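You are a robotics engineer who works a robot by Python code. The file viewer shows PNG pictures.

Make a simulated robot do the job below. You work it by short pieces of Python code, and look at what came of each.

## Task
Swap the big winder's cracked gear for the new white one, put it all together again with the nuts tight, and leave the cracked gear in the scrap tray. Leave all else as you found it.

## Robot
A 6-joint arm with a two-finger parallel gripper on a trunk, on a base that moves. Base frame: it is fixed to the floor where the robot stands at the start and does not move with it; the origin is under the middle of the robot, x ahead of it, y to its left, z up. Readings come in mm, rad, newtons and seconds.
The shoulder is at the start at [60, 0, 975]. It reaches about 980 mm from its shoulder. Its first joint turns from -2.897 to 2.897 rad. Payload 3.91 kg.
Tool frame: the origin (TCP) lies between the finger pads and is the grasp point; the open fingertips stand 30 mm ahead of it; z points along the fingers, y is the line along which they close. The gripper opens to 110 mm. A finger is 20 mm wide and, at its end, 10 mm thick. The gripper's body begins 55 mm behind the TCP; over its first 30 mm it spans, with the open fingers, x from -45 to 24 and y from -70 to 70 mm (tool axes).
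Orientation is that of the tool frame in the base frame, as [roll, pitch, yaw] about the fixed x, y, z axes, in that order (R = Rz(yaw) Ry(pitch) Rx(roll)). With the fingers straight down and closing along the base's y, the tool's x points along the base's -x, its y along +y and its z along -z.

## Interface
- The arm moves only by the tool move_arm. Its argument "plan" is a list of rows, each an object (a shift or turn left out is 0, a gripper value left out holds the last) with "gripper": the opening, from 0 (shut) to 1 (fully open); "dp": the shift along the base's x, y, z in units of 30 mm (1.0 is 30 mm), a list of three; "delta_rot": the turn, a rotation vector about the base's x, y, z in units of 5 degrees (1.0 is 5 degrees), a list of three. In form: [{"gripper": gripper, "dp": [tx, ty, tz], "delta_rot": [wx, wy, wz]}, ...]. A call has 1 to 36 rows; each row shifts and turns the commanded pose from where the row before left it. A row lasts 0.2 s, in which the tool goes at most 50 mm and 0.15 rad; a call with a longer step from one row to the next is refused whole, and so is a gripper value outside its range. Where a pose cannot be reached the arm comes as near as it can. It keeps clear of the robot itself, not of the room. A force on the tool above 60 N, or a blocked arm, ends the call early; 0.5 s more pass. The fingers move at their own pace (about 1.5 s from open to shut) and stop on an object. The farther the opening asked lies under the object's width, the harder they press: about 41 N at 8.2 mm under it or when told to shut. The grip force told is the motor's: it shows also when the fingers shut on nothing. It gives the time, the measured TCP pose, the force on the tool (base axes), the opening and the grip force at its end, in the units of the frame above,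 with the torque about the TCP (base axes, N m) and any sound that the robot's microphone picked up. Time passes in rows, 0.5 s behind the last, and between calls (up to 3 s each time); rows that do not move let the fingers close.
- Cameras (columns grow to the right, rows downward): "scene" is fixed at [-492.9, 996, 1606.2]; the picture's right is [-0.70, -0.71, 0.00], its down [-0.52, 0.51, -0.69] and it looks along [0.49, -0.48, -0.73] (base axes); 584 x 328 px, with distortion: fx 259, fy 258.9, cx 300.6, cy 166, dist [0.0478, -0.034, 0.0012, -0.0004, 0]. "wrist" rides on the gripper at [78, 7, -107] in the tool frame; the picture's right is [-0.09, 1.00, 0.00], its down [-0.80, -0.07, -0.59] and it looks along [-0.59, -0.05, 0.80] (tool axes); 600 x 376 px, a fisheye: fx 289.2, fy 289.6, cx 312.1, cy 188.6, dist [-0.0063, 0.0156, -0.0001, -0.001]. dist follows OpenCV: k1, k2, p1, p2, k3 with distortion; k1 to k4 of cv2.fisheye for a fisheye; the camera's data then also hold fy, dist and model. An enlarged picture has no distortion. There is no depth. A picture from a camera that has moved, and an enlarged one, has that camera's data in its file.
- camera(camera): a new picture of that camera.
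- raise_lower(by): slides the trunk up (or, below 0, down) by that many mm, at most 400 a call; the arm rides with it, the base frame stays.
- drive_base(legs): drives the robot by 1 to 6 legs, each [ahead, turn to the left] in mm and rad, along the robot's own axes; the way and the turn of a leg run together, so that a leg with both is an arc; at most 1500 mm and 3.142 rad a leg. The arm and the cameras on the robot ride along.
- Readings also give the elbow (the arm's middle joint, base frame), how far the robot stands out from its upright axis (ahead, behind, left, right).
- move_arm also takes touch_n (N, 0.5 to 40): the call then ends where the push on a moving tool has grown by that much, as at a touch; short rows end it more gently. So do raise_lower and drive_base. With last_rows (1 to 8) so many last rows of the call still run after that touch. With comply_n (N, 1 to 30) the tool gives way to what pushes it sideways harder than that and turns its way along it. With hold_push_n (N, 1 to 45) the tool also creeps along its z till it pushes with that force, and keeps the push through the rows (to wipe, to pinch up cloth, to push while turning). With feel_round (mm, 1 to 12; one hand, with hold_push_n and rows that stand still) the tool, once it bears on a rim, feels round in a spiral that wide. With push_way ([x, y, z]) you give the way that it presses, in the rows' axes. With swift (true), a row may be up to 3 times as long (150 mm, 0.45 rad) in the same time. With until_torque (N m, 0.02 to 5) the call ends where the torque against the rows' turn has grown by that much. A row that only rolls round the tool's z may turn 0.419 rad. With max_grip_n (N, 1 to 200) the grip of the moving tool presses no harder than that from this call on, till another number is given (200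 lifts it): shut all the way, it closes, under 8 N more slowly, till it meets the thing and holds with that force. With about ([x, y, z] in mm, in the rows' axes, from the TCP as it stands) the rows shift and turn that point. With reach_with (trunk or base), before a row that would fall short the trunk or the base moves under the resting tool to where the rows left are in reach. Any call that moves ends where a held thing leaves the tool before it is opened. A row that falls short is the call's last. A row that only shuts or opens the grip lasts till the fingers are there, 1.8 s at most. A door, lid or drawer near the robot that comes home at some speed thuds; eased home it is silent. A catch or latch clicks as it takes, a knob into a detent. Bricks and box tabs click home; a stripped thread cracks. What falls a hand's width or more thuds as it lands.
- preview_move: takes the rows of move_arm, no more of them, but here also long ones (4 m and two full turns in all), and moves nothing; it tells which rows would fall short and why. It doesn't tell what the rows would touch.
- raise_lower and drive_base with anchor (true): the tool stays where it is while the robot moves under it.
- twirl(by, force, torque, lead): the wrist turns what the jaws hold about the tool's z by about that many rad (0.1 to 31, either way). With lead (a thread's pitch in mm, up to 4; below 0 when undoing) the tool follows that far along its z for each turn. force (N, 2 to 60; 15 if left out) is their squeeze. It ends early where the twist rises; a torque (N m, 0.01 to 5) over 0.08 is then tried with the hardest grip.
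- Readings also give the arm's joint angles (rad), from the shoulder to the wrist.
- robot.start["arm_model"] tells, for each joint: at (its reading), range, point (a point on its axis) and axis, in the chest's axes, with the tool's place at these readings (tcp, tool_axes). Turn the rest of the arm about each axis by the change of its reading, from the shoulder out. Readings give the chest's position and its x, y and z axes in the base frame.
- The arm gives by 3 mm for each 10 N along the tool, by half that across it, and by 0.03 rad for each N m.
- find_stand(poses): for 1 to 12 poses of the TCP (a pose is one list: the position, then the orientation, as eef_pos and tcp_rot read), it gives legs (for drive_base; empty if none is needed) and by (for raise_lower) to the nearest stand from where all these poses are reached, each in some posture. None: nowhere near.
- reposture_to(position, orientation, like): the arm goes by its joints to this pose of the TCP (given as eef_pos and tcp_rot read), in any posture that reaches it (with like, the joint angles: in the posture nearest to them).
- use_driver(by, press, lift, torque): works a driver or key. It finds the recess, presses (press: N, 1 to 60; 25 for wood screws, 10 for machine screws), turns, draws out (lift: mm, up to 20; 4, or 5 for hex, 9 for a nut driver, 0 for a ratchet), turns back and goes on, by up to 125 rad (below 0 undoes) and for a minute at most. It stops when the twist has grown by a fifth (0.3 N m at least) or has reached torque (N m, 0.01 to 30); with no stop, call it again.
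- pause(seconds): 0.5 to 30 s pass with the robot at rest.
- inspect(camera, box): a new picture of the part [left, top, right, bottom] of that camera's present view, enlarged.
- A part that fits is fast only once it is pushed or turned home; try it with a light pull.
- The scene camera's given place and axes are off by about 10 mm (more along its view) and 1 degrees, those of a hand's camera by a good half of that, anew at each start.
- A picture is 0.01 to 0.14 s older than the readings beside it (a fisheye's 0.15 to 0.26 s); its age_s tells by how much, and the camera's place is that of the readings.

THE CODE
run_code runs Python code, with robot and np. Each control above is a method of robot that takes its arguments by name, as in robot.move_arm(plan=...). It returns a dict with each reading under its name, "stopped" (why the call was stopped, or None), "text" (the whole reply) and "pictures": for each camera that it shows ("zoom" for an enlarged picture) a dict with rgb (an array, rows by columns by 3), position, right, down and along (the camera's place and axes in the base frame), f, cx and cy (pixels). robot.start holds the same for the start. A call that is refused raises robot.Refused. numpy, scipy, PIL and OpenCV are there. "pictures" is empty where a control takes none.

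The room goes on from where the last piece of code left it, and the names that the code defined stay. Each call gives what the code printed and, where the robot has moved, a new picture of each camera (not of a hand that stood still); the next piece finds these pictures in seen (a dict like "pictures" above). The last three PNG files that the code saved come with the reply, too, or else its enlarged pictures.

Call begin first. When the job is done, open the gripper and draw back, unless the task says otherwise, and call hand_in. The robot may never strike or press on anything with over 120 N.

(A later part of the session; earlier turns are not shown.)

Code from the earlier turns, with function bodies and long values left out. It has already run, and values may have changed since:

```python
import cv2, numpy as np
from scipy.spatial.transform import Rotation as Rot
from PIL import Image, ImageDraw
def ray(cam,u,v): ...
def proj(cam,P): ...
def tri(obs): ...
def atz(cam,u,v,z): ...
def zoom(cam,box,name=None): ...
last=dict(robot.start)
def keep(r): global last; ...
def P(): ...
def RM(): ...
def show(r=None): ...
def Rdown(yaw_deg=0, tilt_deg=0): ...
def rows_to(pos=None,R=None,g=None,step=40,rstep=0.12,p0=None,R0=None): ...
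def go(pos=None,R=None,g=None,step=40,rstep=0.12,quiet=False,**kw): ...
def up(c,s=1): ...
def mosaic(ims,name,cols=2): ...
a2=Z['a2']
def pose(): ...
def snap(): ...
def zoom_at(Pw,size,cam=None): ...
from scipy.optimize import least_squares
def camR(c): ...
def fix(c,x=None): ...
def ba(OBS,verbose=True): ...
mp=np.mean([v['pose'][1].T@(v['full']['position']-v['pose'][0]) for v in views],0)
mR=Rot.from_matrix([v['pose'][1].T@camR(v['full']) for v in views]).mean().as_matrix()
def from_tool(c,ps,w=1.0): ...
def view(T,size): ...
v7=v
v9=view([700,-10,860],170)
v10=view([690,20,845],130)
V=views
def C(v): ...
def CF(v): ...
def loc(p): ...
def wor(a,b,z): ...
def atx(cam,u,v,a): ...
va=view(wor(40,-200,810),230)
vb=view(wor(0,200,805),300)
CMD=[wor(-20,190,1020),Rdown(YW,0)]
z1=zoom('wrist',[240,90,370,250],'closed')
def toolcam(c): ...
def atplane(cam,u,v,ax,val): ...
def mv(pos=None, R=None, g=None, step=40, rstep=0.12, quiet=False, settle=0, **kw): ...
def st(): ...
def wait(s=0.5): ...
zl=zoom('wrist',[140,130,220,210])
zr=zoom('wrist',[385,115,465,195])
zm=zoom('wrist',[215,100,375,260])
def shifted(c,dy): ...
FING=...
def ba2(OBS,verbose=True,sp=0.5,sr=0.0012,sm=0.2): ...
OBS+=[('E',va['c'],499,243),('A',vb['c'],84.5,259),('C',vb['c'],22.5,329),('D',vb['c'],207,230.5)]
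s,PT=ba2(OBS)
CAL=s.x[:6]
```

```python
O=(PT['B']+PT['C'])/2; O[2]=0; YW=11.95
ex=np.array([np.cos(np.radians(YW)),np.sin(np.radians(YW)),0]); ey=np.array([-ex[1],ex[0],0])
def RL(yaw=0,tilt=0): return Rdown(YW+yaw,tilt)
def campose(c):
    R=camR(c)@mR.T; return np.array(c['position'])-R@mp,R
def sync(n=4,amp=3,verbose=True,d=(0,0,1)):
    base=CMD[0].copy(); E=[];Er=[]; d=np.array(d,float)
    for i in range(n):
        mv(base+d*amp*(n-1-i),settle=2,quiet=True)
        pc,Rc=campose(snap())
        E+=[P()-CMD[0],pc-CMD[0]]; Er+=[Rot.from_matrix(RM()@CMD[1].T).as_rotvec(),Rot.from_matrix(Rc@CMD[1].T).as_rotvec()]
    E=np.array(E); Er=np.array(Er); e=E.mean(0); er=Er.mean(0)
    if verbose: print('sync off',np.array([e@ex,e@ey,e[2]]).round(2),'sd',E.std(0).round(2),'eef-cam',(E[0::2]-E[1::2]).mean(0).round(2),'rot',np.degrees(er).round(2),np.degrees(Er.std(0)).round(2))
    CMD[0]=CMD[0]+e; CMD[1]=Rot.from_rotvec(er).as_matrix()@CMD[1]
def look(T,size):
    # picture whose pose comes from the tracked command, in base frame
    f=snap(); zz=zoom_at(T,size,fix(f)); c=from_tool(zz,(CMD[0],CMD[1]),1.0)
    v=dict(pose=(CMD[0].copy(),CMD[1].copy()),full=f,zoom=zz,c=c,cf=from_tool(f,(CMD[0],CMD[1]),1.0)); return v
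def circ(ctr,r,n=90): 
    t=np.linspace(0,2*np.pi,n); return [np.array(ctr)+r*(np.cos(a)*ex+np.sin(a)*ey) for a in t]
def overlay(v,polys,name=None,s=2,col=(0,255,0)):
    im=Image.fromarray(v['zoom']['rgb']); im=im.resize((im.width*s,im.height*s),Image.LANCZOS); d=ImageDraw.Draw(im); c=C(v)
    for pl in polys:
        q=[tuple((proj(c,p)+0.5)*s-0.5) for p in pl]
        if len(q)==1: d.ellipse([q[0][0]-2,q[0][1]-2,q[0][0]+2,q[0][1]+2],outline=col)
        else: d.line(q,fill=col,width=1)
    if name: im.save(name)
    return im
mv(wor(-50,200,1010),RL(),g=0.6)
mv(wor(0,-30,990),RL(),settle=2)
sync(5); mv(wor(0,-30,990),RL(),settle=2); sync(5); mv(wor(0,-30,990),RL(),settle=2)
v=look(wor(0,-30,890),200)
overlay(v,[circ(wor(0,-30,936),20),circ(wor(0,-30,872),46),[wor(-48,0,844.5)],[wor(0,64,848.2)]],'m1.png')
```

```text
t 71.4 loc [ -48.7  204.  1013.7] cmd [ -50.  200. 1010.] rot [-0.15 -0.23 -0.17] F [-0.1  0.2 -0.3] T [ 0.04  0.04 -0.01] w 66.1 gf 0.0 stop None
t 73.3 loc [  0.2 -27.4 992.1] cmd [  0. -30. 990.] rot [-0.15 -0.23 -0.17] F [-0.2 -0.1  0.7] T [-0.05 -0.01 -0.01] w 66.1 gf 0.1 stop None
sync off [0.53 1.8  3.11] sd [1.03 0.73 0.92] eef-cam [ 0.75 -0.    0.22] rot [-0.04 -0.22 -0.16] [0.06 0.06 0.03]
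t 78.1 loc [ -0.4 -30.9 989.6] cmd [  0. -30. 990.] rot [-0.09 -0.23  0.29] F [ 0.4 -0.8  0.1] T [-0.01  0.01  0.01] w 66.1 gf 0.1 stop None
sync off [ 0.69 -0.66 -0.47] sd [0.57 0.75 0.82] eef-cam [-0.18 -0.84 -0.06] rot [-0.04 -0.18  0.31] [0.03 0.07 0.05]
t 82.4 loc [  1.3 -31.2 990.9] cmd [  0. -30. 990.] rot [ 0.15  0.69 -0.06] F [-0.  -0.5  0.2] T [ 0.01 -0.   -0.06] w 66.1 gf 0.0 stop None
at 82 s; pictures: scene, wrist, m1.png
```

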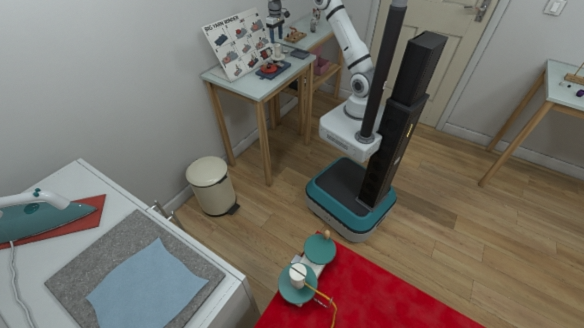

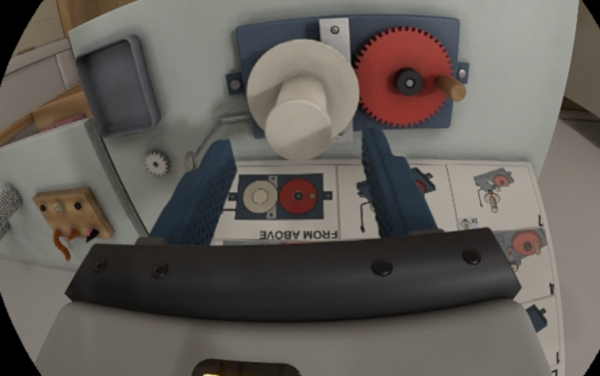

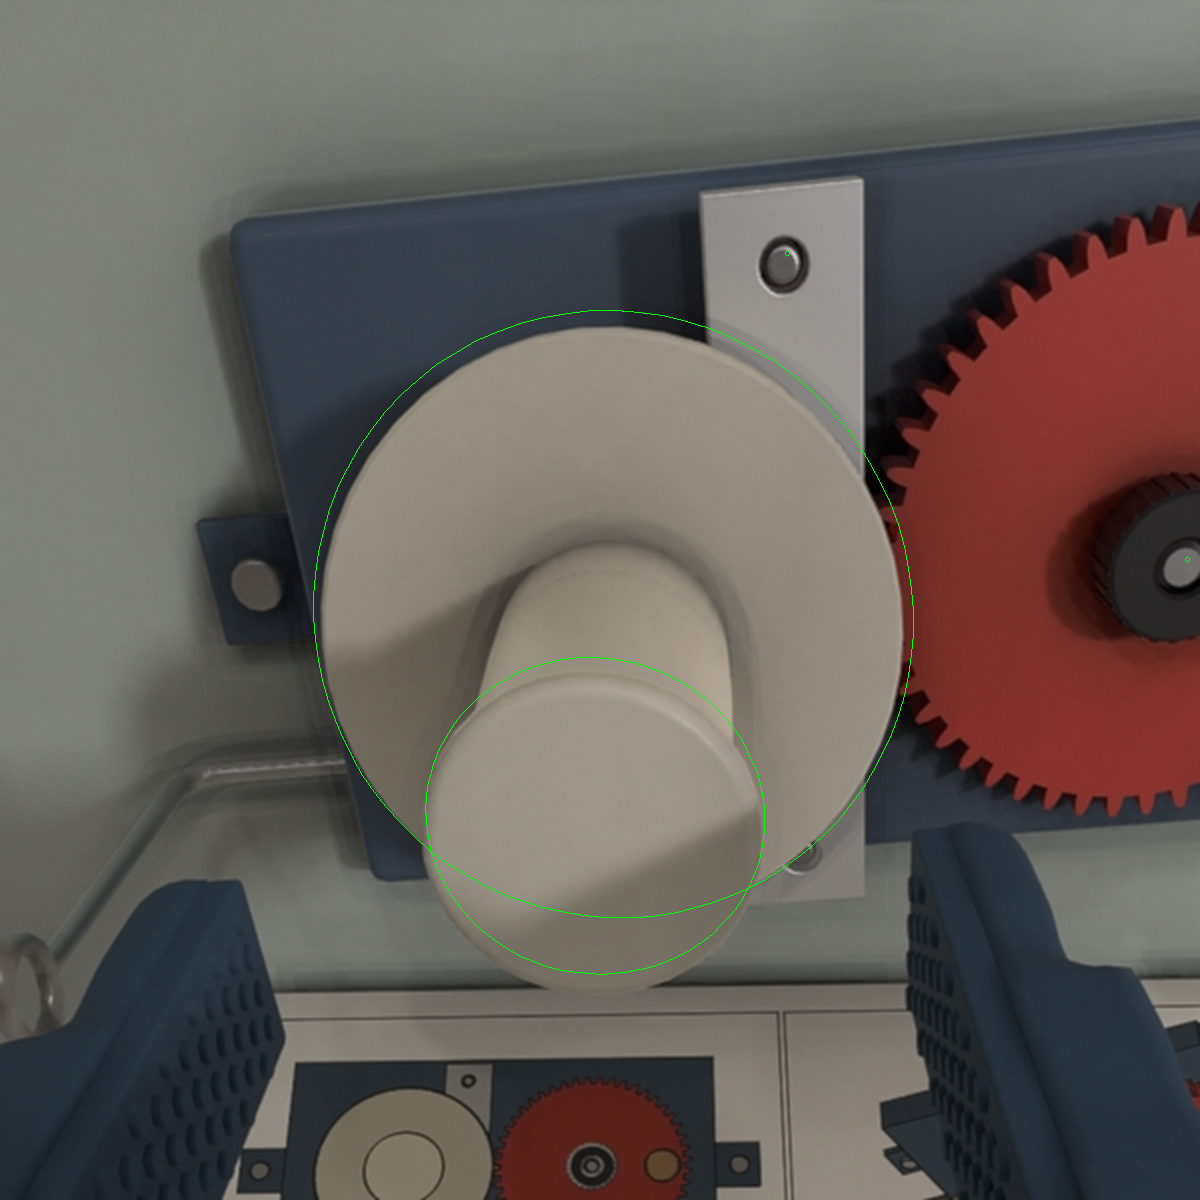

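```python
def gray(c): return cv2.cvtColor(c['rgb'],cv2.COLOR_RGB2GRAY).astype(np.float32)
def track(c0,uv,c1,guess=None,h=40,sr=60):
    g0=gray(c0); g1=gray(c1); u,v=uv
    T=cv2.getRectSubPix(g0,(2*h+1,2*h+1),(float(u),float(v)))
    gu,gv=guess if guess is not None else uv
    S=cv2.getRectSubPix(g1,(2*(h+sr)+1,2*(h+sr)+1),(float(gu),float(gv)))
    m=cv2.matchTemplate(S,T,cv2.TM_CCOEFF_NORMED); y,x=np.unravel_index(m.argmax(),m.shape)
    sub=lambda a,b,c:0.5*(a-c)/(a-2*b+c)
    dx=sub(*m[y,x-1:x+2]) if 0<x<m.shape[1]-1 else 0; dy=sub(*m[y-1:y+2,x]) if 0<y<m.shape[0]-1 else 0
    return np.array([gu+x+dx-sr,gv+y+dy-sr]),m.max()
box=[285,0,385,100]
c0=zoom('wrist',box); uv=proj(fix(c0),PT['B']); print(uv)
base=CMD[0].copy()
sc=np.linalg.norm(c0['position']-PT['B'])/c0['f']
for d in [(0,0,0),(0,0,3),(0,0,0),(0,0,-3),(0,0,0),(1,0,0),(0,0,0),(0,1,0),(0,0,0),(0,0.3,0),(0,0,0),(0,0,20),(0,0,0),(0,0,20),(0,0,0),(0,30,0),(0,0,0)]:
    mv(base+d[0]*ex+d[1]*ey+[0,0,d[2]],settle=2,quiet=True); c1=zoom('wrist',box)
    q,m=track(c0,uv,c1)
    print(d,((q-uv)*sc).round(2),round(float(m),2),loc(P()).round(1),loc(campose(c1)[0]).round(1),last['tcp_rot'])
Image.fromarray(c1['rgb']).save('m1.png')
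```

```text
[297.24  209.298]
(0, 0, 0) [ 0.04 -0.31] 0.99 [  1.2 -31.2 990.7] [  1.7 -31.2 988.5] [3.139, -0.012, -2.934]
(0, 0, 3) [-0.12 -0.95] 0.99 [  0.1 -29.8 992.6] [  0.3 -30.1 994. ] [3.139, -0.01, -2.934]
(0, 0, 0) [-0.16  0.91] 1.0 [  0.9 -29.8 990.4] [  0.1 -30.1 989.7] [3.139, -0.012, -2.934]
(0, 0, -3) [0.16 0.55] 0.99 [  0.4 -30.3 987.5] [  0.  -30.  987.1] [3.139, -0.012, -2.934]
(0, 0, 0) [0.64 1.15] 1.0 [ -0.5 -30.8 990.5] [ -0.6 -29.  989.8] [3.139, -0.01, -2.934]
(1, 0, 0) [-0.02 -0.2 ] 1.0 [  0.9 -29.4 990.1] [  0.7 -29.4 989.6] [3.139, -0.012, -2.934]
(0, 0, 0) [0.78 0.19] 1.0 [  0.8 -30.3 988.9] [  0.4 -31.3 988.7] [3.139, -0.012, -2.934]
(0, 1, 0) [-0.34  0.67] 0.99 [ -1.1 -30.4 990.3] [ -1.4 -29.3 991. ] [3.139, -0.012, -2.934]
(0, 0, 0) [-0.52  0.92] 0.99 [ -1.1 -30.4 990.3] [ -1.5 -29.3 991. ] [3.139, -0.012, -2.934]
(0, 0.3, 0) [-0.51  0.94] 0.99 [ -1.1 -30.4 990.3] [ -1.5 -29.3 991. ] [3.139, -0.012, -2.934]
(0, 0, 0) [ 0.54 -0.17] 1.0 [  0.1 -30.5 989. ] [ -0.4 -30.6 988.8] [3.139, -0.012, -2.934]
(0, 0, 20) [-1.48 -2.13] 0.91 [   1.1  -29.6 1008.6] [   0.3  -29.4 1008.4] [3.139, -0.01, -2.934]
(0, 0, 0) [ 0.23 -0.62] 1.0 [  1.  -29.8 990.4] [ -0.3 -30.  989.6] [3.139, -0.012, -2.934]
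(0, 0, 20) [-0.86 -2.26] 0.91 [  -0.5  -28.6 1011.7] [   0.   -30.3 1010.4] [-3.141, -0.005, -2.939]
(0, 0, 0) [1.58 0.6 ] 1.0 [ -0.8 -31.  990.4] [ -0.6 -31.5 989.8] [-3.14, -0.006, -2.935]
(0, 30, 0) [11.85  5.67] 0.4 [ -0.9  -0.1 989.5] [ -0.9   0.1 990. ] [-3.14, -0.006, -2.935]
(0, 0, 0) [-0.27  2.65] 0.99 [ -1.2 -30.7 990.1] [ -0.4 -29.7 990.4] [3.142, -0.006, -2.935]
at 95 s; pictures: scene, wrist, m1.png
```

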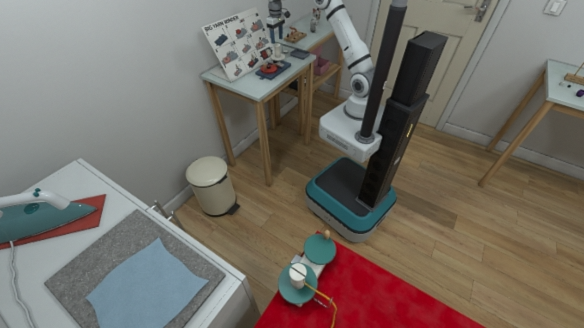

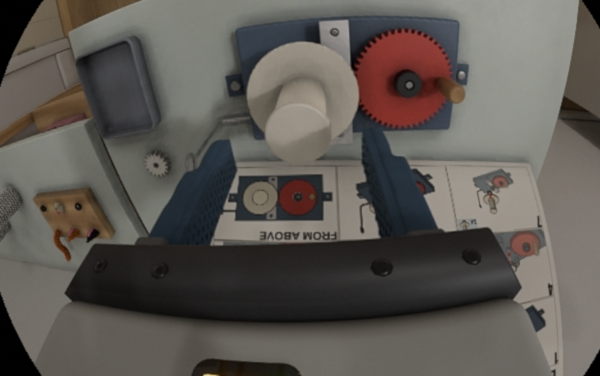

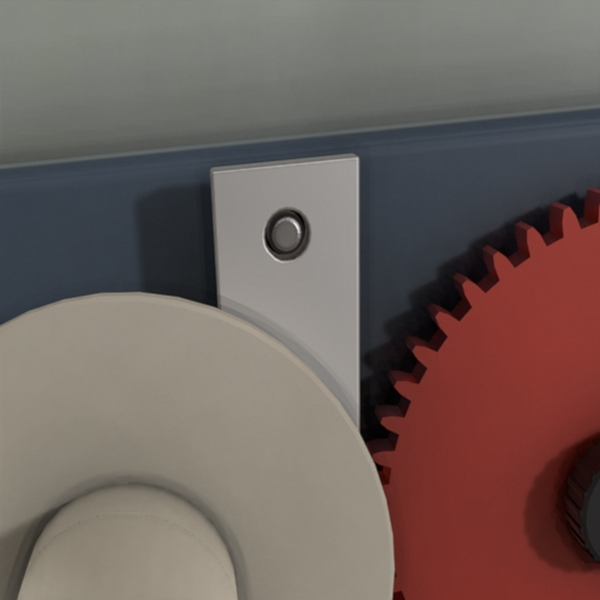

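```python
CMD[1]=Rot.from_rotvec(np.radians(0.2)*ey).as_matrix()@CMD[1]
mv(wor(0,-30,940),RL(),settle=2,touch_n=8)
v=view(wor(0,-30,900),220)
mv(g=0,settle=3,max_grip_n=30); wait()
v2=view(wor(0,-30,900),220)
mosaic([Image.fromarray(x['zoom']['rgb']) for x in (v,v2)],'m1.png',2)
```

```text
t 97.6 loc [ -0.6 -30.5 941. ] cmd [  0. -30. 940.] rot [-0.09  0.34 -0.11] F [0.5 0.5 0.6] T [-0.   -0.01 -0.04] w 66.1 gf 0.1 stop None
t 100.1 loc [ -0.9 -30.8 941.1] cmd [  0. -30. 940.] rot [ 0.03 -0.   -0.06] F [-0.5  0.4 -0.5] T [ 0.03  0.03 -0.04] w 38.3 gf 24.2 stop None
t 100.6 loc [ -0.9 -30.8 941.1] cmd [  0. -30. 940.] rot [ 0.03 -0.   -0.06] F [-0.2  0.1  1.2] T [ 0.01  0.02 -0.02] w 38.3 gf 23.5 stop None
at 101 s; pictures: scene, wrist, m1.png
```

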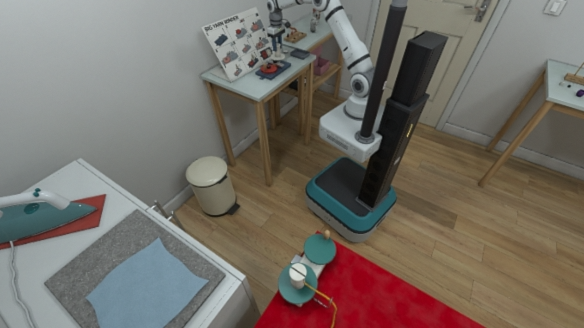

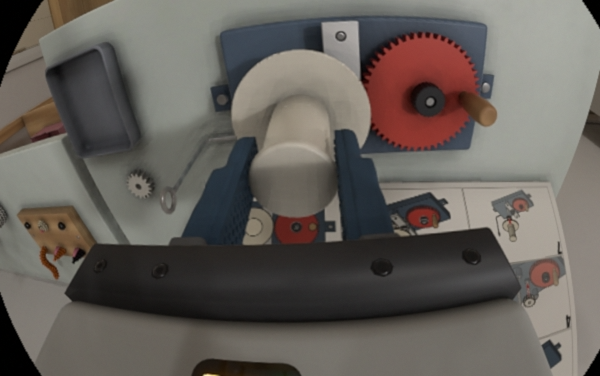

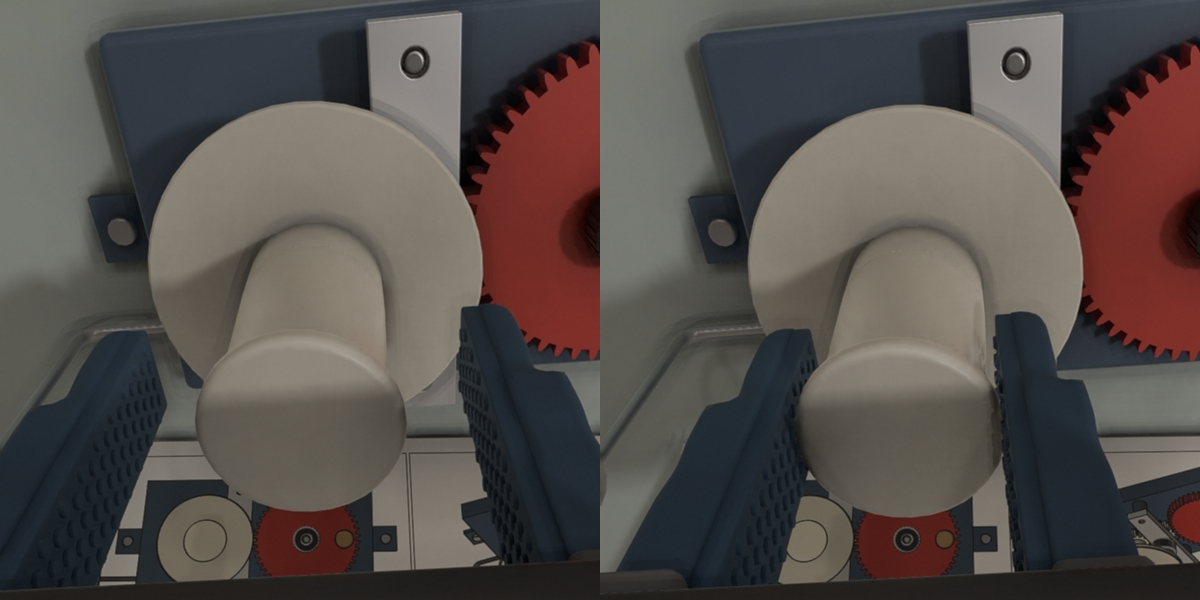

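```python
ref_spool=v2
mv(wor(0,-30,955),step=5,touch_n=8,settle=2)
if not last['stopped']:
    mv(wor(0,-30,1030),step=8,touch_n=8,settle=2)
wait(1.0)
v=view(wor(0,-30,960),220); Image.fromarray(v['zoom']['rgb']).save('m1.png')
zoom('scene',[245,10,315,80])
```

```text
t 102.3 loc [ -1.  -30.  954.9] cmd [  0. -30. 955.] rot [ 0.03 -0.11 -0.06] F [ 0.3 -0.6 -0.8] T [-0.02  0.   -0.04] w 38.3 gf 23.6 stop None
t 105.9 loc [  -0.   -31.7 1029.3] cmd [   0.  -30. 1030.] rot [ 0.03 -0.11 -0.06] F [0.1 0.3 0.1] T [0.   0.01 0.  ] w 38.3 gf 23.7 stop None
t 106.9 loc [  -0.   -31.7 1029.2] cmd [   0.  -30. 1030.] rot [ 0.03 -0.11 -0.06] F [-0.8 -0.1 -0.5] T [ 0.02 -0.01 -0.02] w 38.3 gf 23.5 stop None
at 107 s; pictures: scene, wrist, m1.png
```

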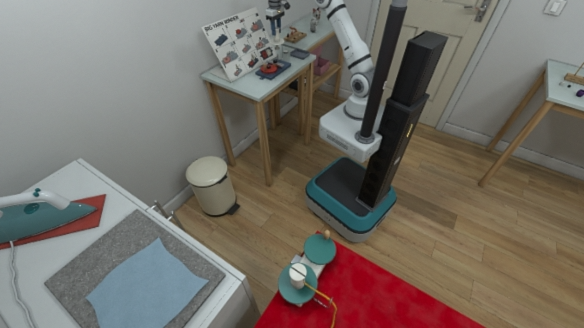

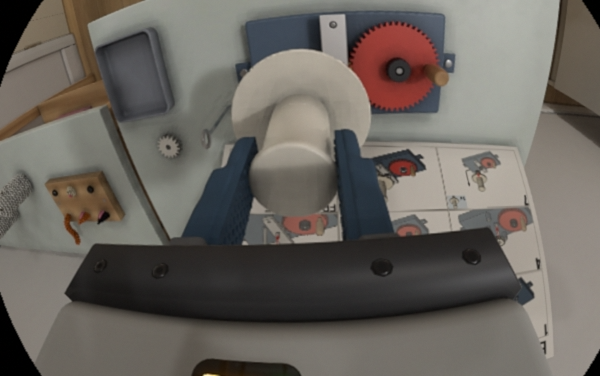

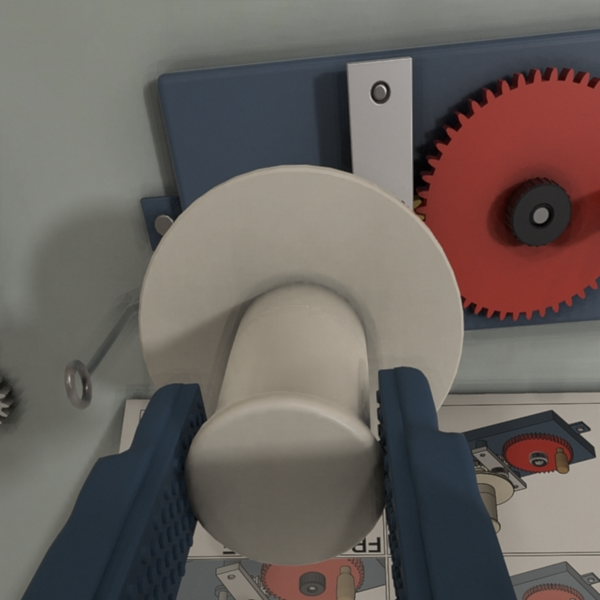

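```python
ref_spool_air=v
c=zoom('scene',[252,25,302,75])
```

```text
at 107 s; pictures: 211_zoom.png
```

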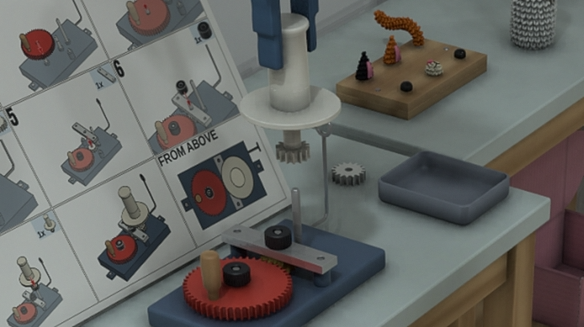

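```python
mv(wor(-10,235,1030),step=20,settle=1)
mv(wor(-10,235,925),step=15,settle=2)
z=925
while z>908:
    z-=1.5
    mv(wor(-10,235,z),settle=3,quiet=True)
    F=last['contact_force']; print(z,loc(P()).round(1),F)
    if F[2]>1.5: break
wait()
c=zoom('scene',[215,55,275,105])
```

```text
t 110.8 loc [  -9.   234.7 1030.5] cmd [ -10.  235. 1030.] rot [ 0.03 -0.11 -0.06] F [-0.1 -0.6 -0.9] T [-0.03  0.01  0.03] w 38.3 gf 23.8 stop None
t 112.7 loc [ -9.9 234.1 925.7] cmd [-10. 235. 925.] rot [ 0.03 -0.11 -0.06] F [ 0.6 -0.5 -1. ] T [-0.02  0.   -0.03] w 38.3 gf 22.8 stop None
923.5 [-10.6 236.1 925. ] [-0.1, 0.2, -0.3]
922.0 [ -9.9 233.9 922.8] [-0.1, -0.1, 0.7]
920.5 [ -9.8 234.9 921. ] [-0.3, 0.4, -1.2]
919.0 [-10.1 234.6 919.4] [-0.4, -1.1, -0.7]
917.5 [-10.1 233.7 918.9] [0.2, -0.3, -0.7]
916.0 [-10.6 235.  915.7] [0.1, 0.0, 0.1]
914.5 [-11.1 234.6 915.4] [0.1, 0.3, 1.7]
t 119.5 loc [-11.2 234.6 915.4] cmd [-10.  235.  914.5] rot [ 0.09 -0.17 -0.17] F [0.2 0.1 2.1] T [-0.   -0.07 -0.02] w 38.3 gf 23.2 stop None
at 120 s; pictures: scene, wrist, 222_zoom.png
```

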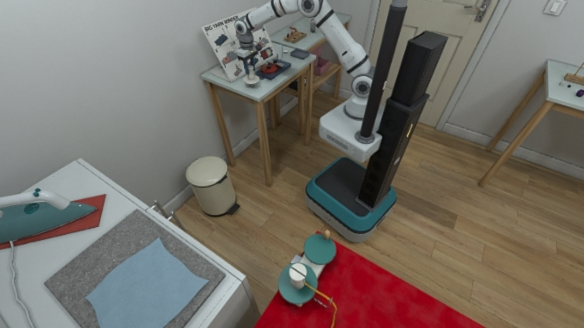

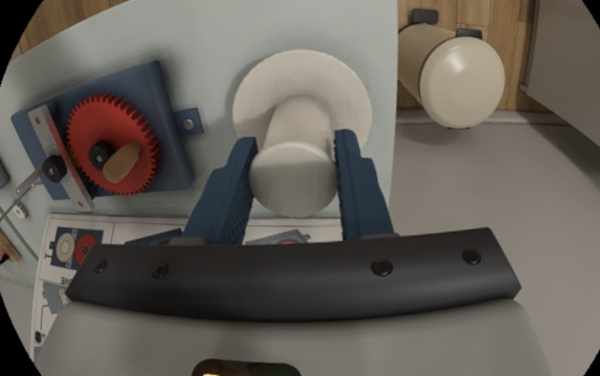

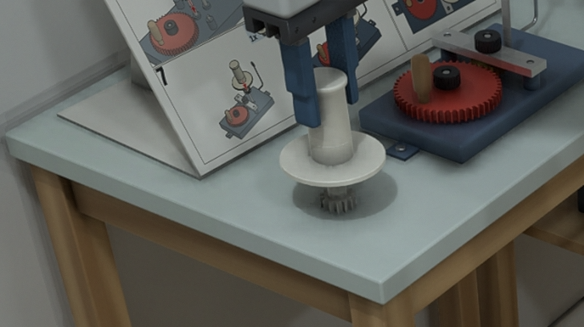

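```python
mv(g=0.42,settle=3)
mv(g=0.6,settle=3)
mv(wor(-10,235,990),step=15,settle=1)
c=zoom('scene',[215,55,275,105])
mv(wor(0,0,990),g=0.6,settle=1)
mv(wor(-10,0,950),settle=1)
n1=view(wor(0,0,850),150)
mv(wor(0,10,950),RL(-90),settle=1)
n2=view(wor(0,0,850),150)
mosaic([Image.fromarray(c['rgb'])],'m2.png',1)
mosaic([overlay(x,[circ(wor(0,0,859.5),12),[wor(-48,0,844.5)],[wor(48,0,844.5)],[wor(0,-30,826),wor(0,-30,890)]],s=1) for x in (n1,n2)],'m1.png',2)
```

```text
t 120.7 loc [ -9.8 234.5 914.2] cmd [-10.  235.  914.5] rot [ 0.03 -0.17 -0.17] F [ 0.2 -0.4  0.6] T [-0.03 -0.03  0.02] w 46.2 gf 0.1 stop None
t 122.1 loc [ -9.  233.3 914.9] cmd [-10.  235.  914.5] rot [ 0.03 -0.17 -0.17] F [-0.3  0.9 -0.2] T [ 0.01 -0.    0.02] w 66.3 gf 0.0 stop None
t 123.7 loc [ -9.9 233.7 989.9] cmd [-10. 235. 990.] rot [ 0.09 -0.17 -0.17] F [ 0.  -0.4 -0.2] T [ 0.01 -0.02 -0.01] w 66.3 gf 0.0 stop None
t 125.3 loc [ -0.4   0.6 990.1] cmd [  0.   0. 990.] rot [ 0.09 -0.06 -0.17] F [-0.8 -0.1 -0.5] T [-0.03 -0.   -0.01] w 66.3 gf 0.0 stop None
t 126.1 loc [ -8.5  -1.4 950. ] cmd [-10.  -0. 950.] rot [ 0.09 -0.17 -0.17] F [ 0.3  0.4 -1. ] T [-0.02  0.   -0.03] w 66.3 gf 0.0 stop None
t 129.8 loc [  1.9   9.4 951. ] cmd [ -0.  10. 950.] rot [  0.12   0.06 -90.25] F [-0.1  0.   0.5] T [0.01 0.02 0.01] w 66.3 gf 0.0 stop None
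at 130 s; pictures: scene, wrist, m2.png, m1.png
```

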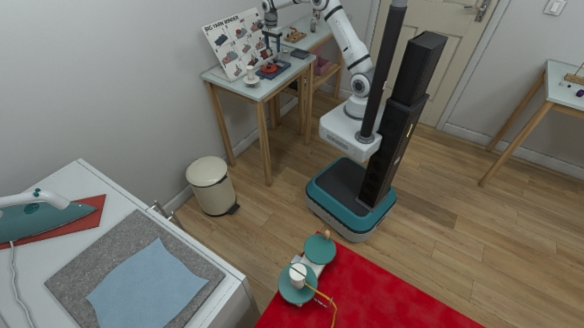

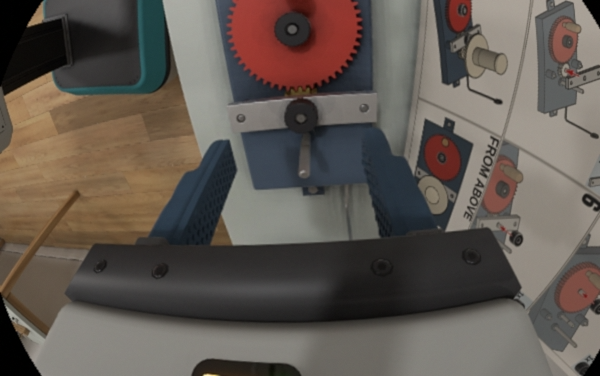

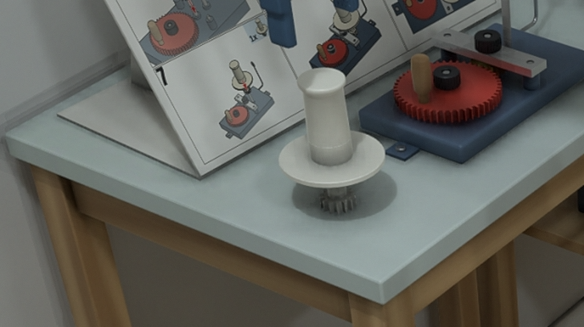

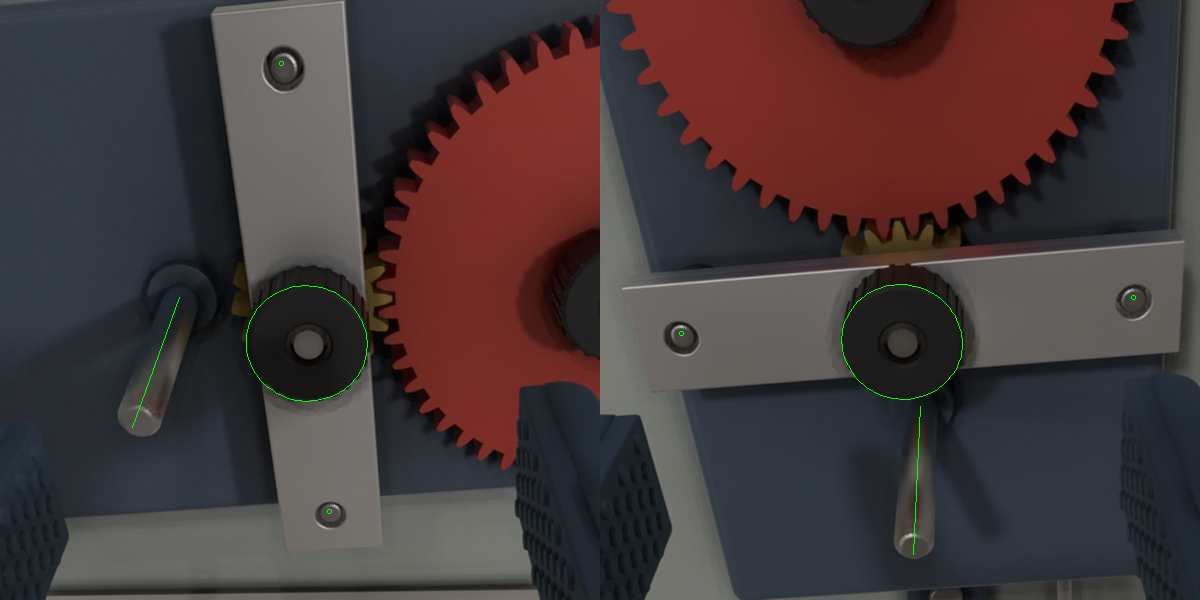

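```python
OBS+=[('N',n1['c'],308,344.5),('N',n2['c'],302.5,343),('S',n1['c'],139,421),('S',n2['c'],313.5,545),('B',n1['c'],284,67),('B',n2['c'],81.5,337),('C',n1['c'],330,514),('C',n2['c'],533,300.5)]
s,PT=ba2(OBS); CAL=s.x[:6]
mv(wor(0,0,930),RL(-90),g=0.33,settle=3,max_grip_n=200)
mv(wor(0,0,879),step=10,touch_n=6,settle=2)
v=view(wor(0,0,859),170); Image.fromarray(v['zoom']['rgb']).save('m1.png')
```

```text
cal [8.617 1.849 8.477] [-0.017 -0.16  -0.464] fing [ 9.542 26.893] chi 1.0274541504176942 sd [0.246 0.606 0.724] [0.075 0.074 0.083]
A [686.887  62.904 848.105] [  0.147  63.861 848.105] [0.265 0.244 0.703]
B [653.142  -9.525 844.334] [-47.863  -0.012 844.334] [0.25  0.243 0.674]
C [746.811  10.279 844.404] [ 47.876  -0.032 844.404] [0.287 0.261 0.687]
D [671.558 134.124 806.879] [ -0.103 136.711 806.879] [0.357 0.309 0.832]
E [721.345 -99.438 806.404] [   0.244 -102.098  806.404] [0.333 0.319 0.723]
G [826.112 -21.956 844.199] [118.784 -47.989 844.199] [0.475 0.347 0.801]
I [823.31   -6.527 845.209] [119.237 -32.314 845.209] [0.408 0.336 0.694]
N [700.045   0.352 857.23 ] [  0.068  -0.06  857.23 ] [0.312 0.297 0.881]
S [706.186 -28.578 886.082] [  0.086 -29.635 886.082] [0.333 0.338 0.857]
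t 131.2 loc [  0.8   0.  929.3] cmd [  0.   0. 930.] rot [  0.16   0.02 -90.14] F [ 0.4  0.3 -0.5] T [ 0.01 -0.    0.03] w 36.5 gf 0.0 stop None
t 133.8 loc [  0.7  -1.7 878.4] cmd [  0.   0. 879.] rot [  0.16   0.02 -90.14] F [0.3 0.  0.3] T [0.   0.   0.01] w 36.5 gf 0.0 stop None
at 134 s; pictures: scene, wrist, m1.png
```

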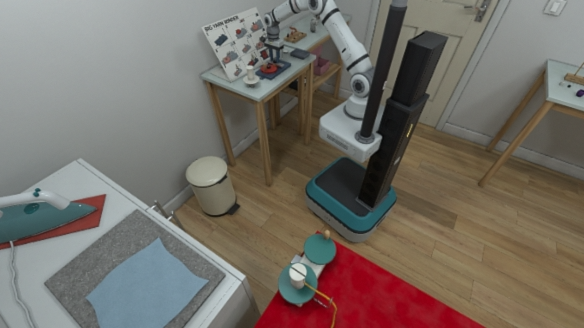

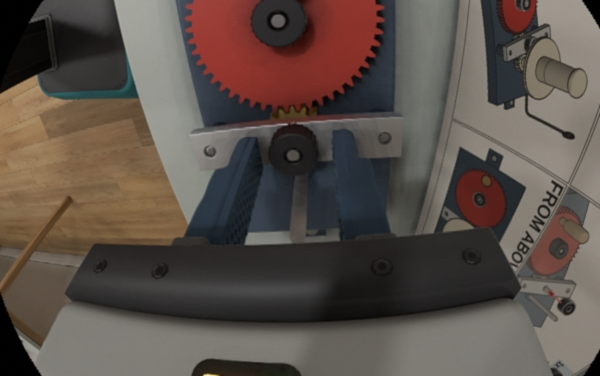

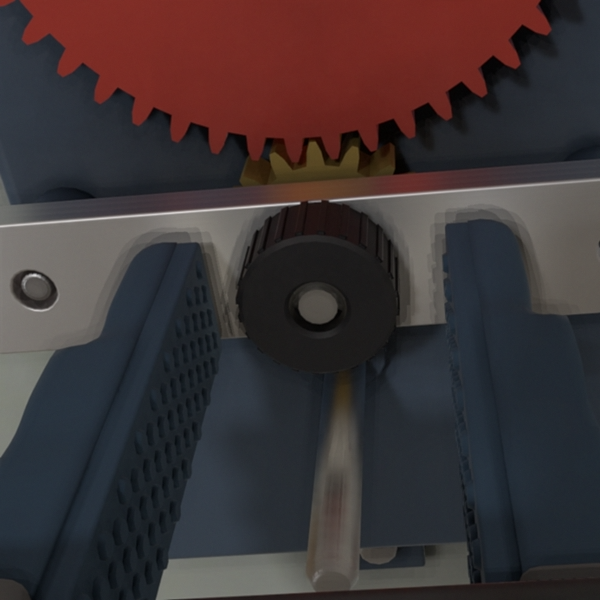

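```python
mv(wor(0,0,878.5),RL(-138),g=0.3,settle=2,touch_n=5)
mv(g=0,settle=3); wait()
for a in np.arange(-135,-100,3.0):
    mv(None,RL(a),settle=2)
```

```text
t 136.3 loc [  0.9  -1.7 879.7] cmd [  0.    0.  878.5] rot [  -0.11    0.08 -138.38] F [-1.   0.5 -1. ] T [ 0.04 -0.02 -0.01] w 33.5 gf 0.0 stop None
t 137.7 loc [ -0.   -1.6 879.1] cmd [  0.    0.  878.5] rot [  -0.3     0.17 -138.38] F [-1.5  1.5  1.4] T [-0.01  0.    0.  ] w 23.3 gf 40.7 stop None
t 138.2 loc [ -0.   -1.6 879.1] cmd [  0.    0.  878.5] rot [  -0.3     0.17 -138.38] F [-2.2  3.1  0.9] T [ 0.01  0.01 -0.02] w 23.3 gf 41.2 stop None
t 138.9 loc [ -0.   -1.6 879.1] cmd [  0.    0.  878.5] rot [  -0.26    0.26 -135.74] F [-1.4  2.   1. ] T [ 0.01 -0.01 -0.16] w 23.3 gf 41.5 stop None
t 139.6 loc [ -0.   -1.6 879.1] cmd [  0.    0.  878.5] rot [  -0.27    0.08 -132.36] F [-1.4  2.4  3.2] T [-0.02 -0.01 -0.1 ] w 23.3 gf 41.1 stop None
t 140.3 loc [  0.   -1.5 879.1] cmd [  0.    0.  878.5] rot [  -0.17    0.2  -129.67] F [-3.3  0.2  0.2] T [ 0.06  0.01 -0.15] w 23.3 gf 40.7 stop None
t 141.0 loc [  0.   -1.5 879.1] cmd [  0.    0.  878.5] rot [  -0.21    0.1  -126.35] F [-2.8  0.2  2.2] T [ 0.2   0.26 -0.13] w 23.3 gf 41.0 stop None
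t 141.7 loc [  0.1  -1.6 879.1] cmd [  0.    0.  878.5] rot [  -0.15    0.13 -123.48] F [-4.3  0.9  0.7] T [-0.03 -0.01 -0.1 ] w 23.3 gf 40.3 stop None
t 142.4 loc [ -0.   -1.6 879.1] cmd [  0.    0.  878.5] rot [   0.13    0.2  -120.33] F [-5.1  1.3  0.1] T [-0.06 -0.11 -0.07] w 23.3 gf 40.7 stop None
t 143.1 loc [  0.1  -1.7 879.1] cmd [  0.    0.  878.5] rot [  -0.15    0.12 -117.47] F [-3.9 -0.1  1. ] T [ 0.03 -0.08 -0.1 ] w 23.3 gf 40.9 stop None
t 143.8 loc [  0.1  -1.6 879.1] cmd [  0.    0.  878.5] rot [  -0.02    0.03 -114.43] F [-2.2 -1.2  1. ] T [-0.   -0.06  0.  ] w 23.3 gf 41.0 stop None
t 144.5 loc [  0.1  -1.6 879.1] cmd [  0.    0.  878.5] rot [  -0.14   -0.15 -111.45] F [-4.1  0.3  2. ] T [-0.05 -0.11 -0.05] w 23.3 gf 41.4 stop None
t 145.2 loc [  0.1  -1.6 879.1] cmd [  0.    0.  878.5] rot [  -0.1   -0.2 -108.3] F [-2.9  1.9  2.6] T [-0.03  0.03 -0.02] w 23.3 gf 40.4 stop None
t 145.9 loc [  0.1  -1.6 879.1] cmd [  0.    0.  878.5] rot [  -0.13   -0.05 -105.15] F [-1.9  2.1  2.1] T [ 0.01 -0.06 -0.03] w 23.3 gf 41.4 stop None
t 146.6 loc [  0.1  -1.6 879.1] cmd [  0.    0.  878.5] rot [   0.17    0.   -102.28] F [-2.4  2.6  3.5] T [-0.01 -0.07 -0.02] w 23.3 gf 41.4 stop None
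at 147 s; pictures: scene, wrist
```

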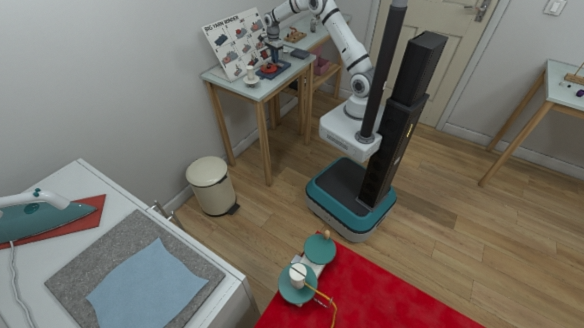

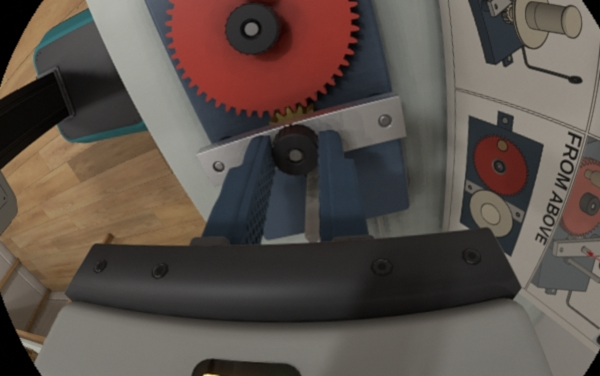

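```python
NC=np.array([-0.4,0.2]); zg=878.5; turned=36
def Fl():
    F=np.array(last['contact_force']); return np.array([F@ex,F@ey,F[2]])
def Tz(): return last['wrist_torque'][2]
def finish_stroke(a0,pitch):
    global zg,turned
    zg+=pitch*(-42-a0)/360; turned+=-42-a0
    mv(wor(*NC,zg),RL(-42),rstep=0.14,settle=3,quiet=True); F0=Fl(); z0=P()[2]; T0_=Tz(); s0=last['stopped']
    mv(wor(*NC,zg+2.2),settle=3,quiet=True); F1=Fl(); z1_=P()[2]
    print('turned',turned,'zg',round(zg,2),'F',F0.round(1),'Tz',T0_,'pull',F1.round(1),'z',z0,z1_,'w',last['grip_width'],s0,last['stopped'])
    return F1[2]<-2.2
def regrip():
    mv(wor(*NC,zg),settle=1,quiet=True)
    mv(g=0.29,settle=1,quiet=True)
    mv(None,RL(-138),rstep=0.14,settle=1,quiet=True)
    if np.linalg.norm(Fl())>4: print('force on return',Fl())
    mv(g=0,settle=2,quiet=True)
on=finish_stroke(-102,1.25)
ims=[]
for i in range(3):
    if not on: break
    regrip(); on=finish_stroke(-138,1.25)
v=view(wor(0,0,859),120); overlay(v,[circ(wor(0,0,859.5),12),circ(wor(0,0,857.2),3)],'m1.png',s=1)
```

```text
turned 96 zg 878.71 F [1.6 1.9 2.6] Tz -0.05 pull [ 2.   1.2 -0.7] z 879.3 879.3 w 23.3 None None
at 150 s; pictures: scene, wrist, m1.png
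```

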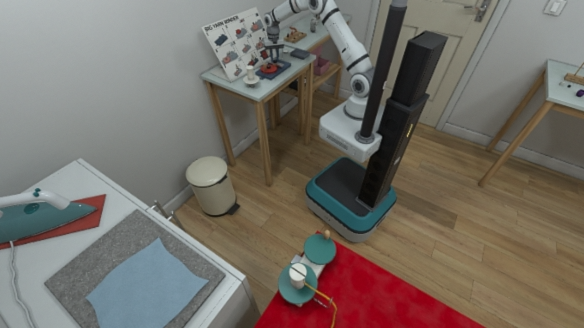

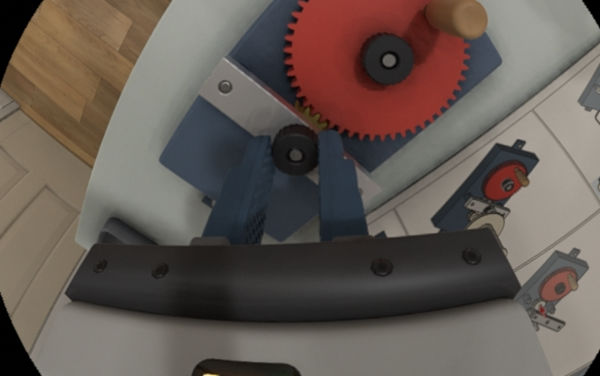

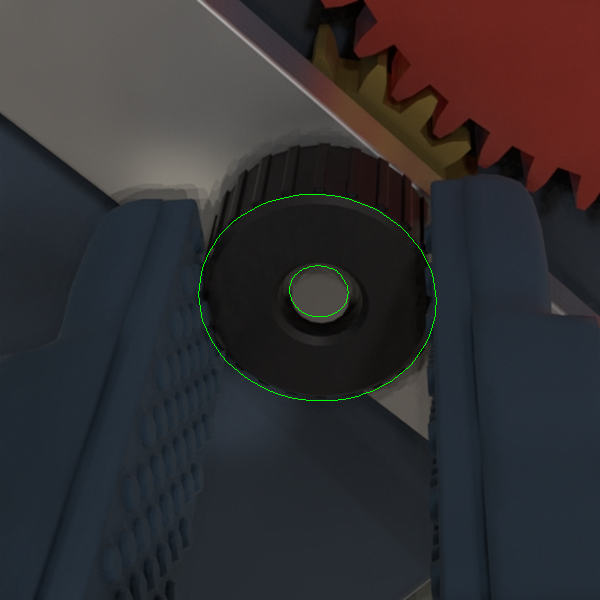

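```python
hist=[]
def finish_stroke(a0,pitch):
    global zg,turned
    zg+=pitch*(-42-a0)/360; turned+=-42-a0
    mv(wor(*NC,zg),RL(-42),rstep=0.14,settle=3,quiet=True); F0=Fl(); z0=P()[2]; T0_=Tz(); s0=last['stopped']
    mv(wor(*NC,zg+3.5),settle=3,quiet=True); F1=Fl(); z1_=P()[2]
    print('turned',turned,'zg',round(zg,2),'F',F0.round(1),'Tz',T0_,'pull',F1.round(1),'z',zs,z0,z1_,'w',last['grip_width'],s0,last['stopped'])
    hist.append((turned,zs,z0,z1_))
    return (z1_-z0<1.5) and (F1[2]-F0[2]<-2) and not s0
def regrip():
    global zs
    mv(wor(*NC,zg),settle=1,quiet=True)
    mv(g=0.29,settle=1,quiet=True)
    mv(None,RL(-138),rstep=0.14,settle=1,quiet=True)
    if np.linalg.norm(Fl())>4: print('force on return',Fl())
    mv(g=0,settle=2,quiet=True); zs=P()[2]
for i in range(6):
    regrip(); on=finish_stroke(-138,1.25)
    if not on: break
v=view(wor(0,0,859),120); overlay(v,[circ(wor(0,0,859.5+zg-878.5),12),circ(wor(0,0,857.2),3)],'m1.png',s=1)
```

```text
turned 192 zg 879.04 F [2.6 2.1 0.1] Tz -0.06 pull [ 2.7  1.  -6.3] z 877.9 878.5 878.5 w 22.4 None None
turned 288 zg 879.38 F [2.1 1.5 0.3] Tz -0.04 pull [ 2.6  1.6 -8.2] z 878.4 879.1 879.1 w 22.3 None None
turned 384 zg 879.71 F [-0.3  0.6  0.5] Tz 0.02 pull [-1.3  0.2 -7. ] z 878.6 879.3 879.3 w 22.8 None None
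turned 480 zg 880.04 F [4.6 0.3 0.1] Tz 0.02 pull [ 4.7 -1.9 -4.7] z 878.5 879.5 879.5 w 22.1 None None
turned 576 zg 880.38 F [ 3.5 -1.5  1. ] Tz -0.02 pull [ 3.3 -1.2 -5.5] z 879.6 878.4 878.4 w 22.4 None None
turned 672 zg 880.71 F [ 3.2 -0.6  1.5] Tz 0.04 pull [ 3.8 -0.6 -5.2] z 878.2 878.9 878.9 w 22.9 None None
at 208 s; pictures: scene, wrist, m1.png
```

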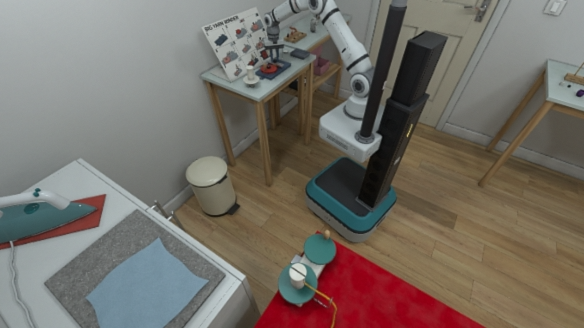

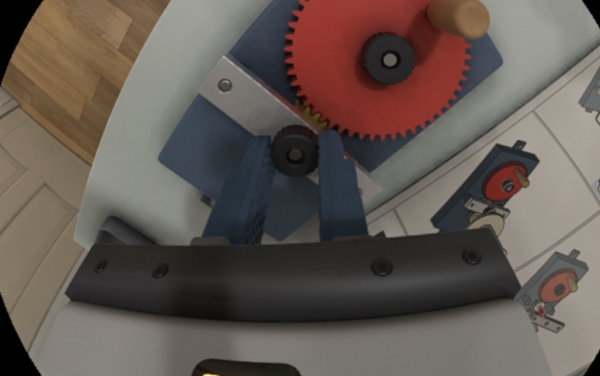

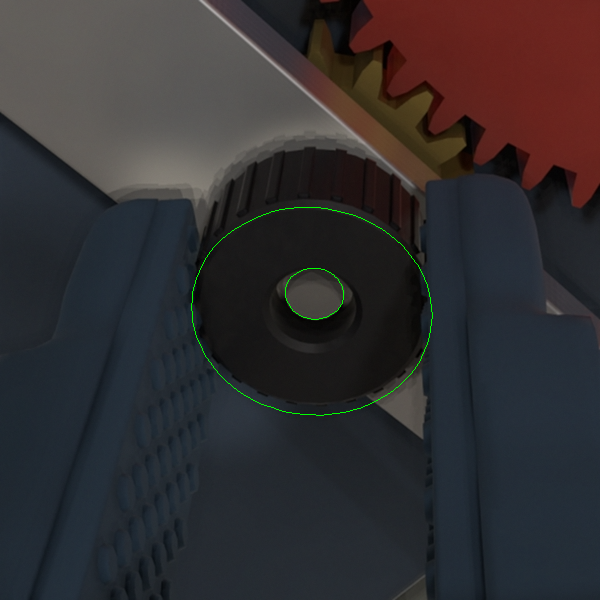

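```python
def regrip():
    global zs
    mv(wor(*NC,zg),settle=1,quiet=True)
    mv(g=0.29,settle=1,quiet=True)
    mv(None,RL(-90),rstep=0.14,settle=1,quiet=True)
    e=(P()+campose(snap())[0])/2-CMD[0]
    CMD[0]=CMD[0]+0.4*e
    mv(wor(*NC,zg),RL(-138),rstep=0.14,settle=1,quiet=True)
    if np.linalg.norm(Fl())>4: print('force on return',Fl())
    mv(g=0,settle=2,quiet=True); zs=(P()[2],np.array([e@ex,e@ey,e[2]]).round(1))
NC=np.array([0.,0.])
for i in range(8):
    regrip(); on=finish_stroke(-138,1.25)
    if not on: break
v=view(wor(0,0,859),120); overlay(v,[circ(wor(0,0,859.5+zg-878.5),12),circ(wor(0,0,857.2),3)],'m1.png',s=1)
```

```text
turned 768 zg 881.04 F [ 3.8 -0.3 -0.6] Tz 0.02 pull [ 3.6 -0.5 -5.4] z (np.float64(880.9), array([ 0.6, -1.1, -3. ])) 879.7 879.7 w 22.3 None None
turned 864 zg 881.38 F [3.  0.2 2.7] Tz -0.02 pull [ 1.1 -2.4 -3.6] z (np.float64(881.2), array([-0.3,  0.6,  0.1])) 881.6 881.6 w 23.0 None None
turned 960 zg 881.71 F [ 3.7 -1.1  2.1] Tz -0.07 pull [ 1.2 -3.3 -4.1] z (np.float64(880.3), array([-0.2,  0.3, -1.9])) 879.9 879.9 w 23.1 None None
turned 1056 zg 882.04 F [-0.3 -1.2  0.9] Tz 0.02 pull [-0.  -1.9 -6.2] z (np.float64(881.1), array([-0.1, -0.5, -1.2])) 880.4 880.4 w 22.1 None None
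turned 1152 zg 882.38 F [ 1.4 -2.7 -0.4] Tz 0.03 pull [ 1.9 -2.9 -6.5] z (np.float64(880.4), array([ 0.6, -0.7, -1.6])) 881.6 881.6 w 22.6 None None
turned 1248 zg 882.71 F [ 2.3 -1.3  0.4] Tz -0.01 pull [ 4.5 -4.4 -7.3] z (np.float64(881.9), array([ 0.3,  0.8, -2.1])) 882.1 882.1 w 22.8 None None
turned 1344 zg 883.04 F [ 5.7  0.2 -0.8] Tz 0.0 pull [ 3.3 -2.6 -4.8] z (np.float64(880.7), array([-0.7, -0.2,  0. ])) 881.5 881.5 w 22.1 None None
turned 1440 zg 883.38 F [ 2.5 -0.6 -1. ] Tz 0.01 pull [ 2.6 -0.8 -6.3] z (np.float64(882.1), array([ 0.3, -1.3, -0.8])) 882.5 882.5 w 22.6 None None
at 289 s; pictures: scene, wrist, m1.png
```

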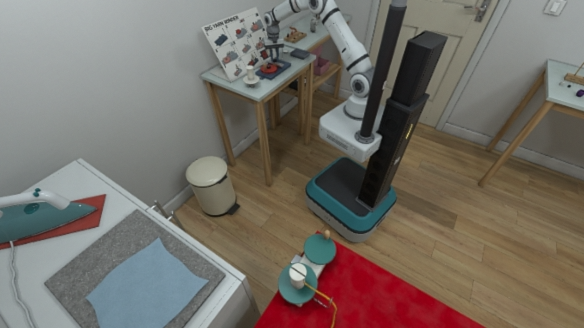

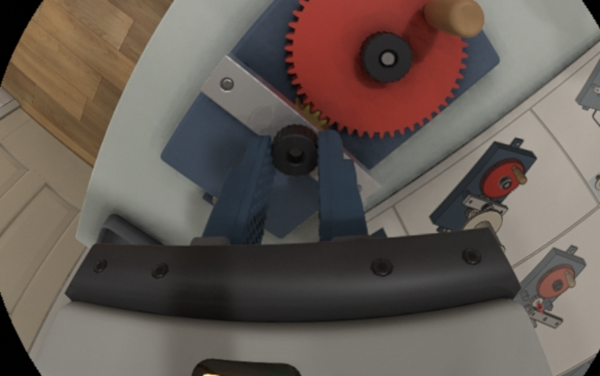

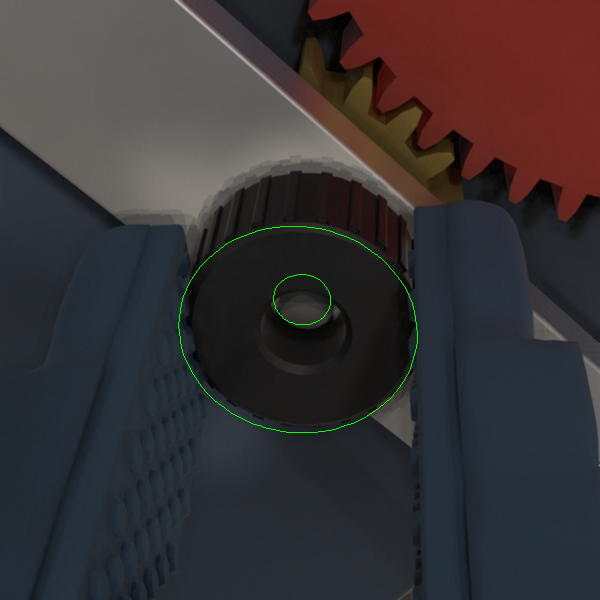

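```python
NC=np.array([0.3,-0.1])
for i in range(10):
    regrip(); on=finish_stroke(-138,1.25)
    if not on: break
v=view(wor(0,0,862),120); overlay(v,[circ(wor(0,0,859.5+zg-878.5),12),circ(wor(0,0,857.2),3)],'m1.png',s=1)
```

```text
turned 1536 zg 883.71 F [2.9 0.4 1.2] Tz -0.02 pull [ 2.2 -0.8  0. ] z (np.float64(882.8), array([-0.5, -0.4,  0.9])) 882.9 885.7 w 22.5 None None
at 300 s; pictures: scene, wrist, m1.png
```

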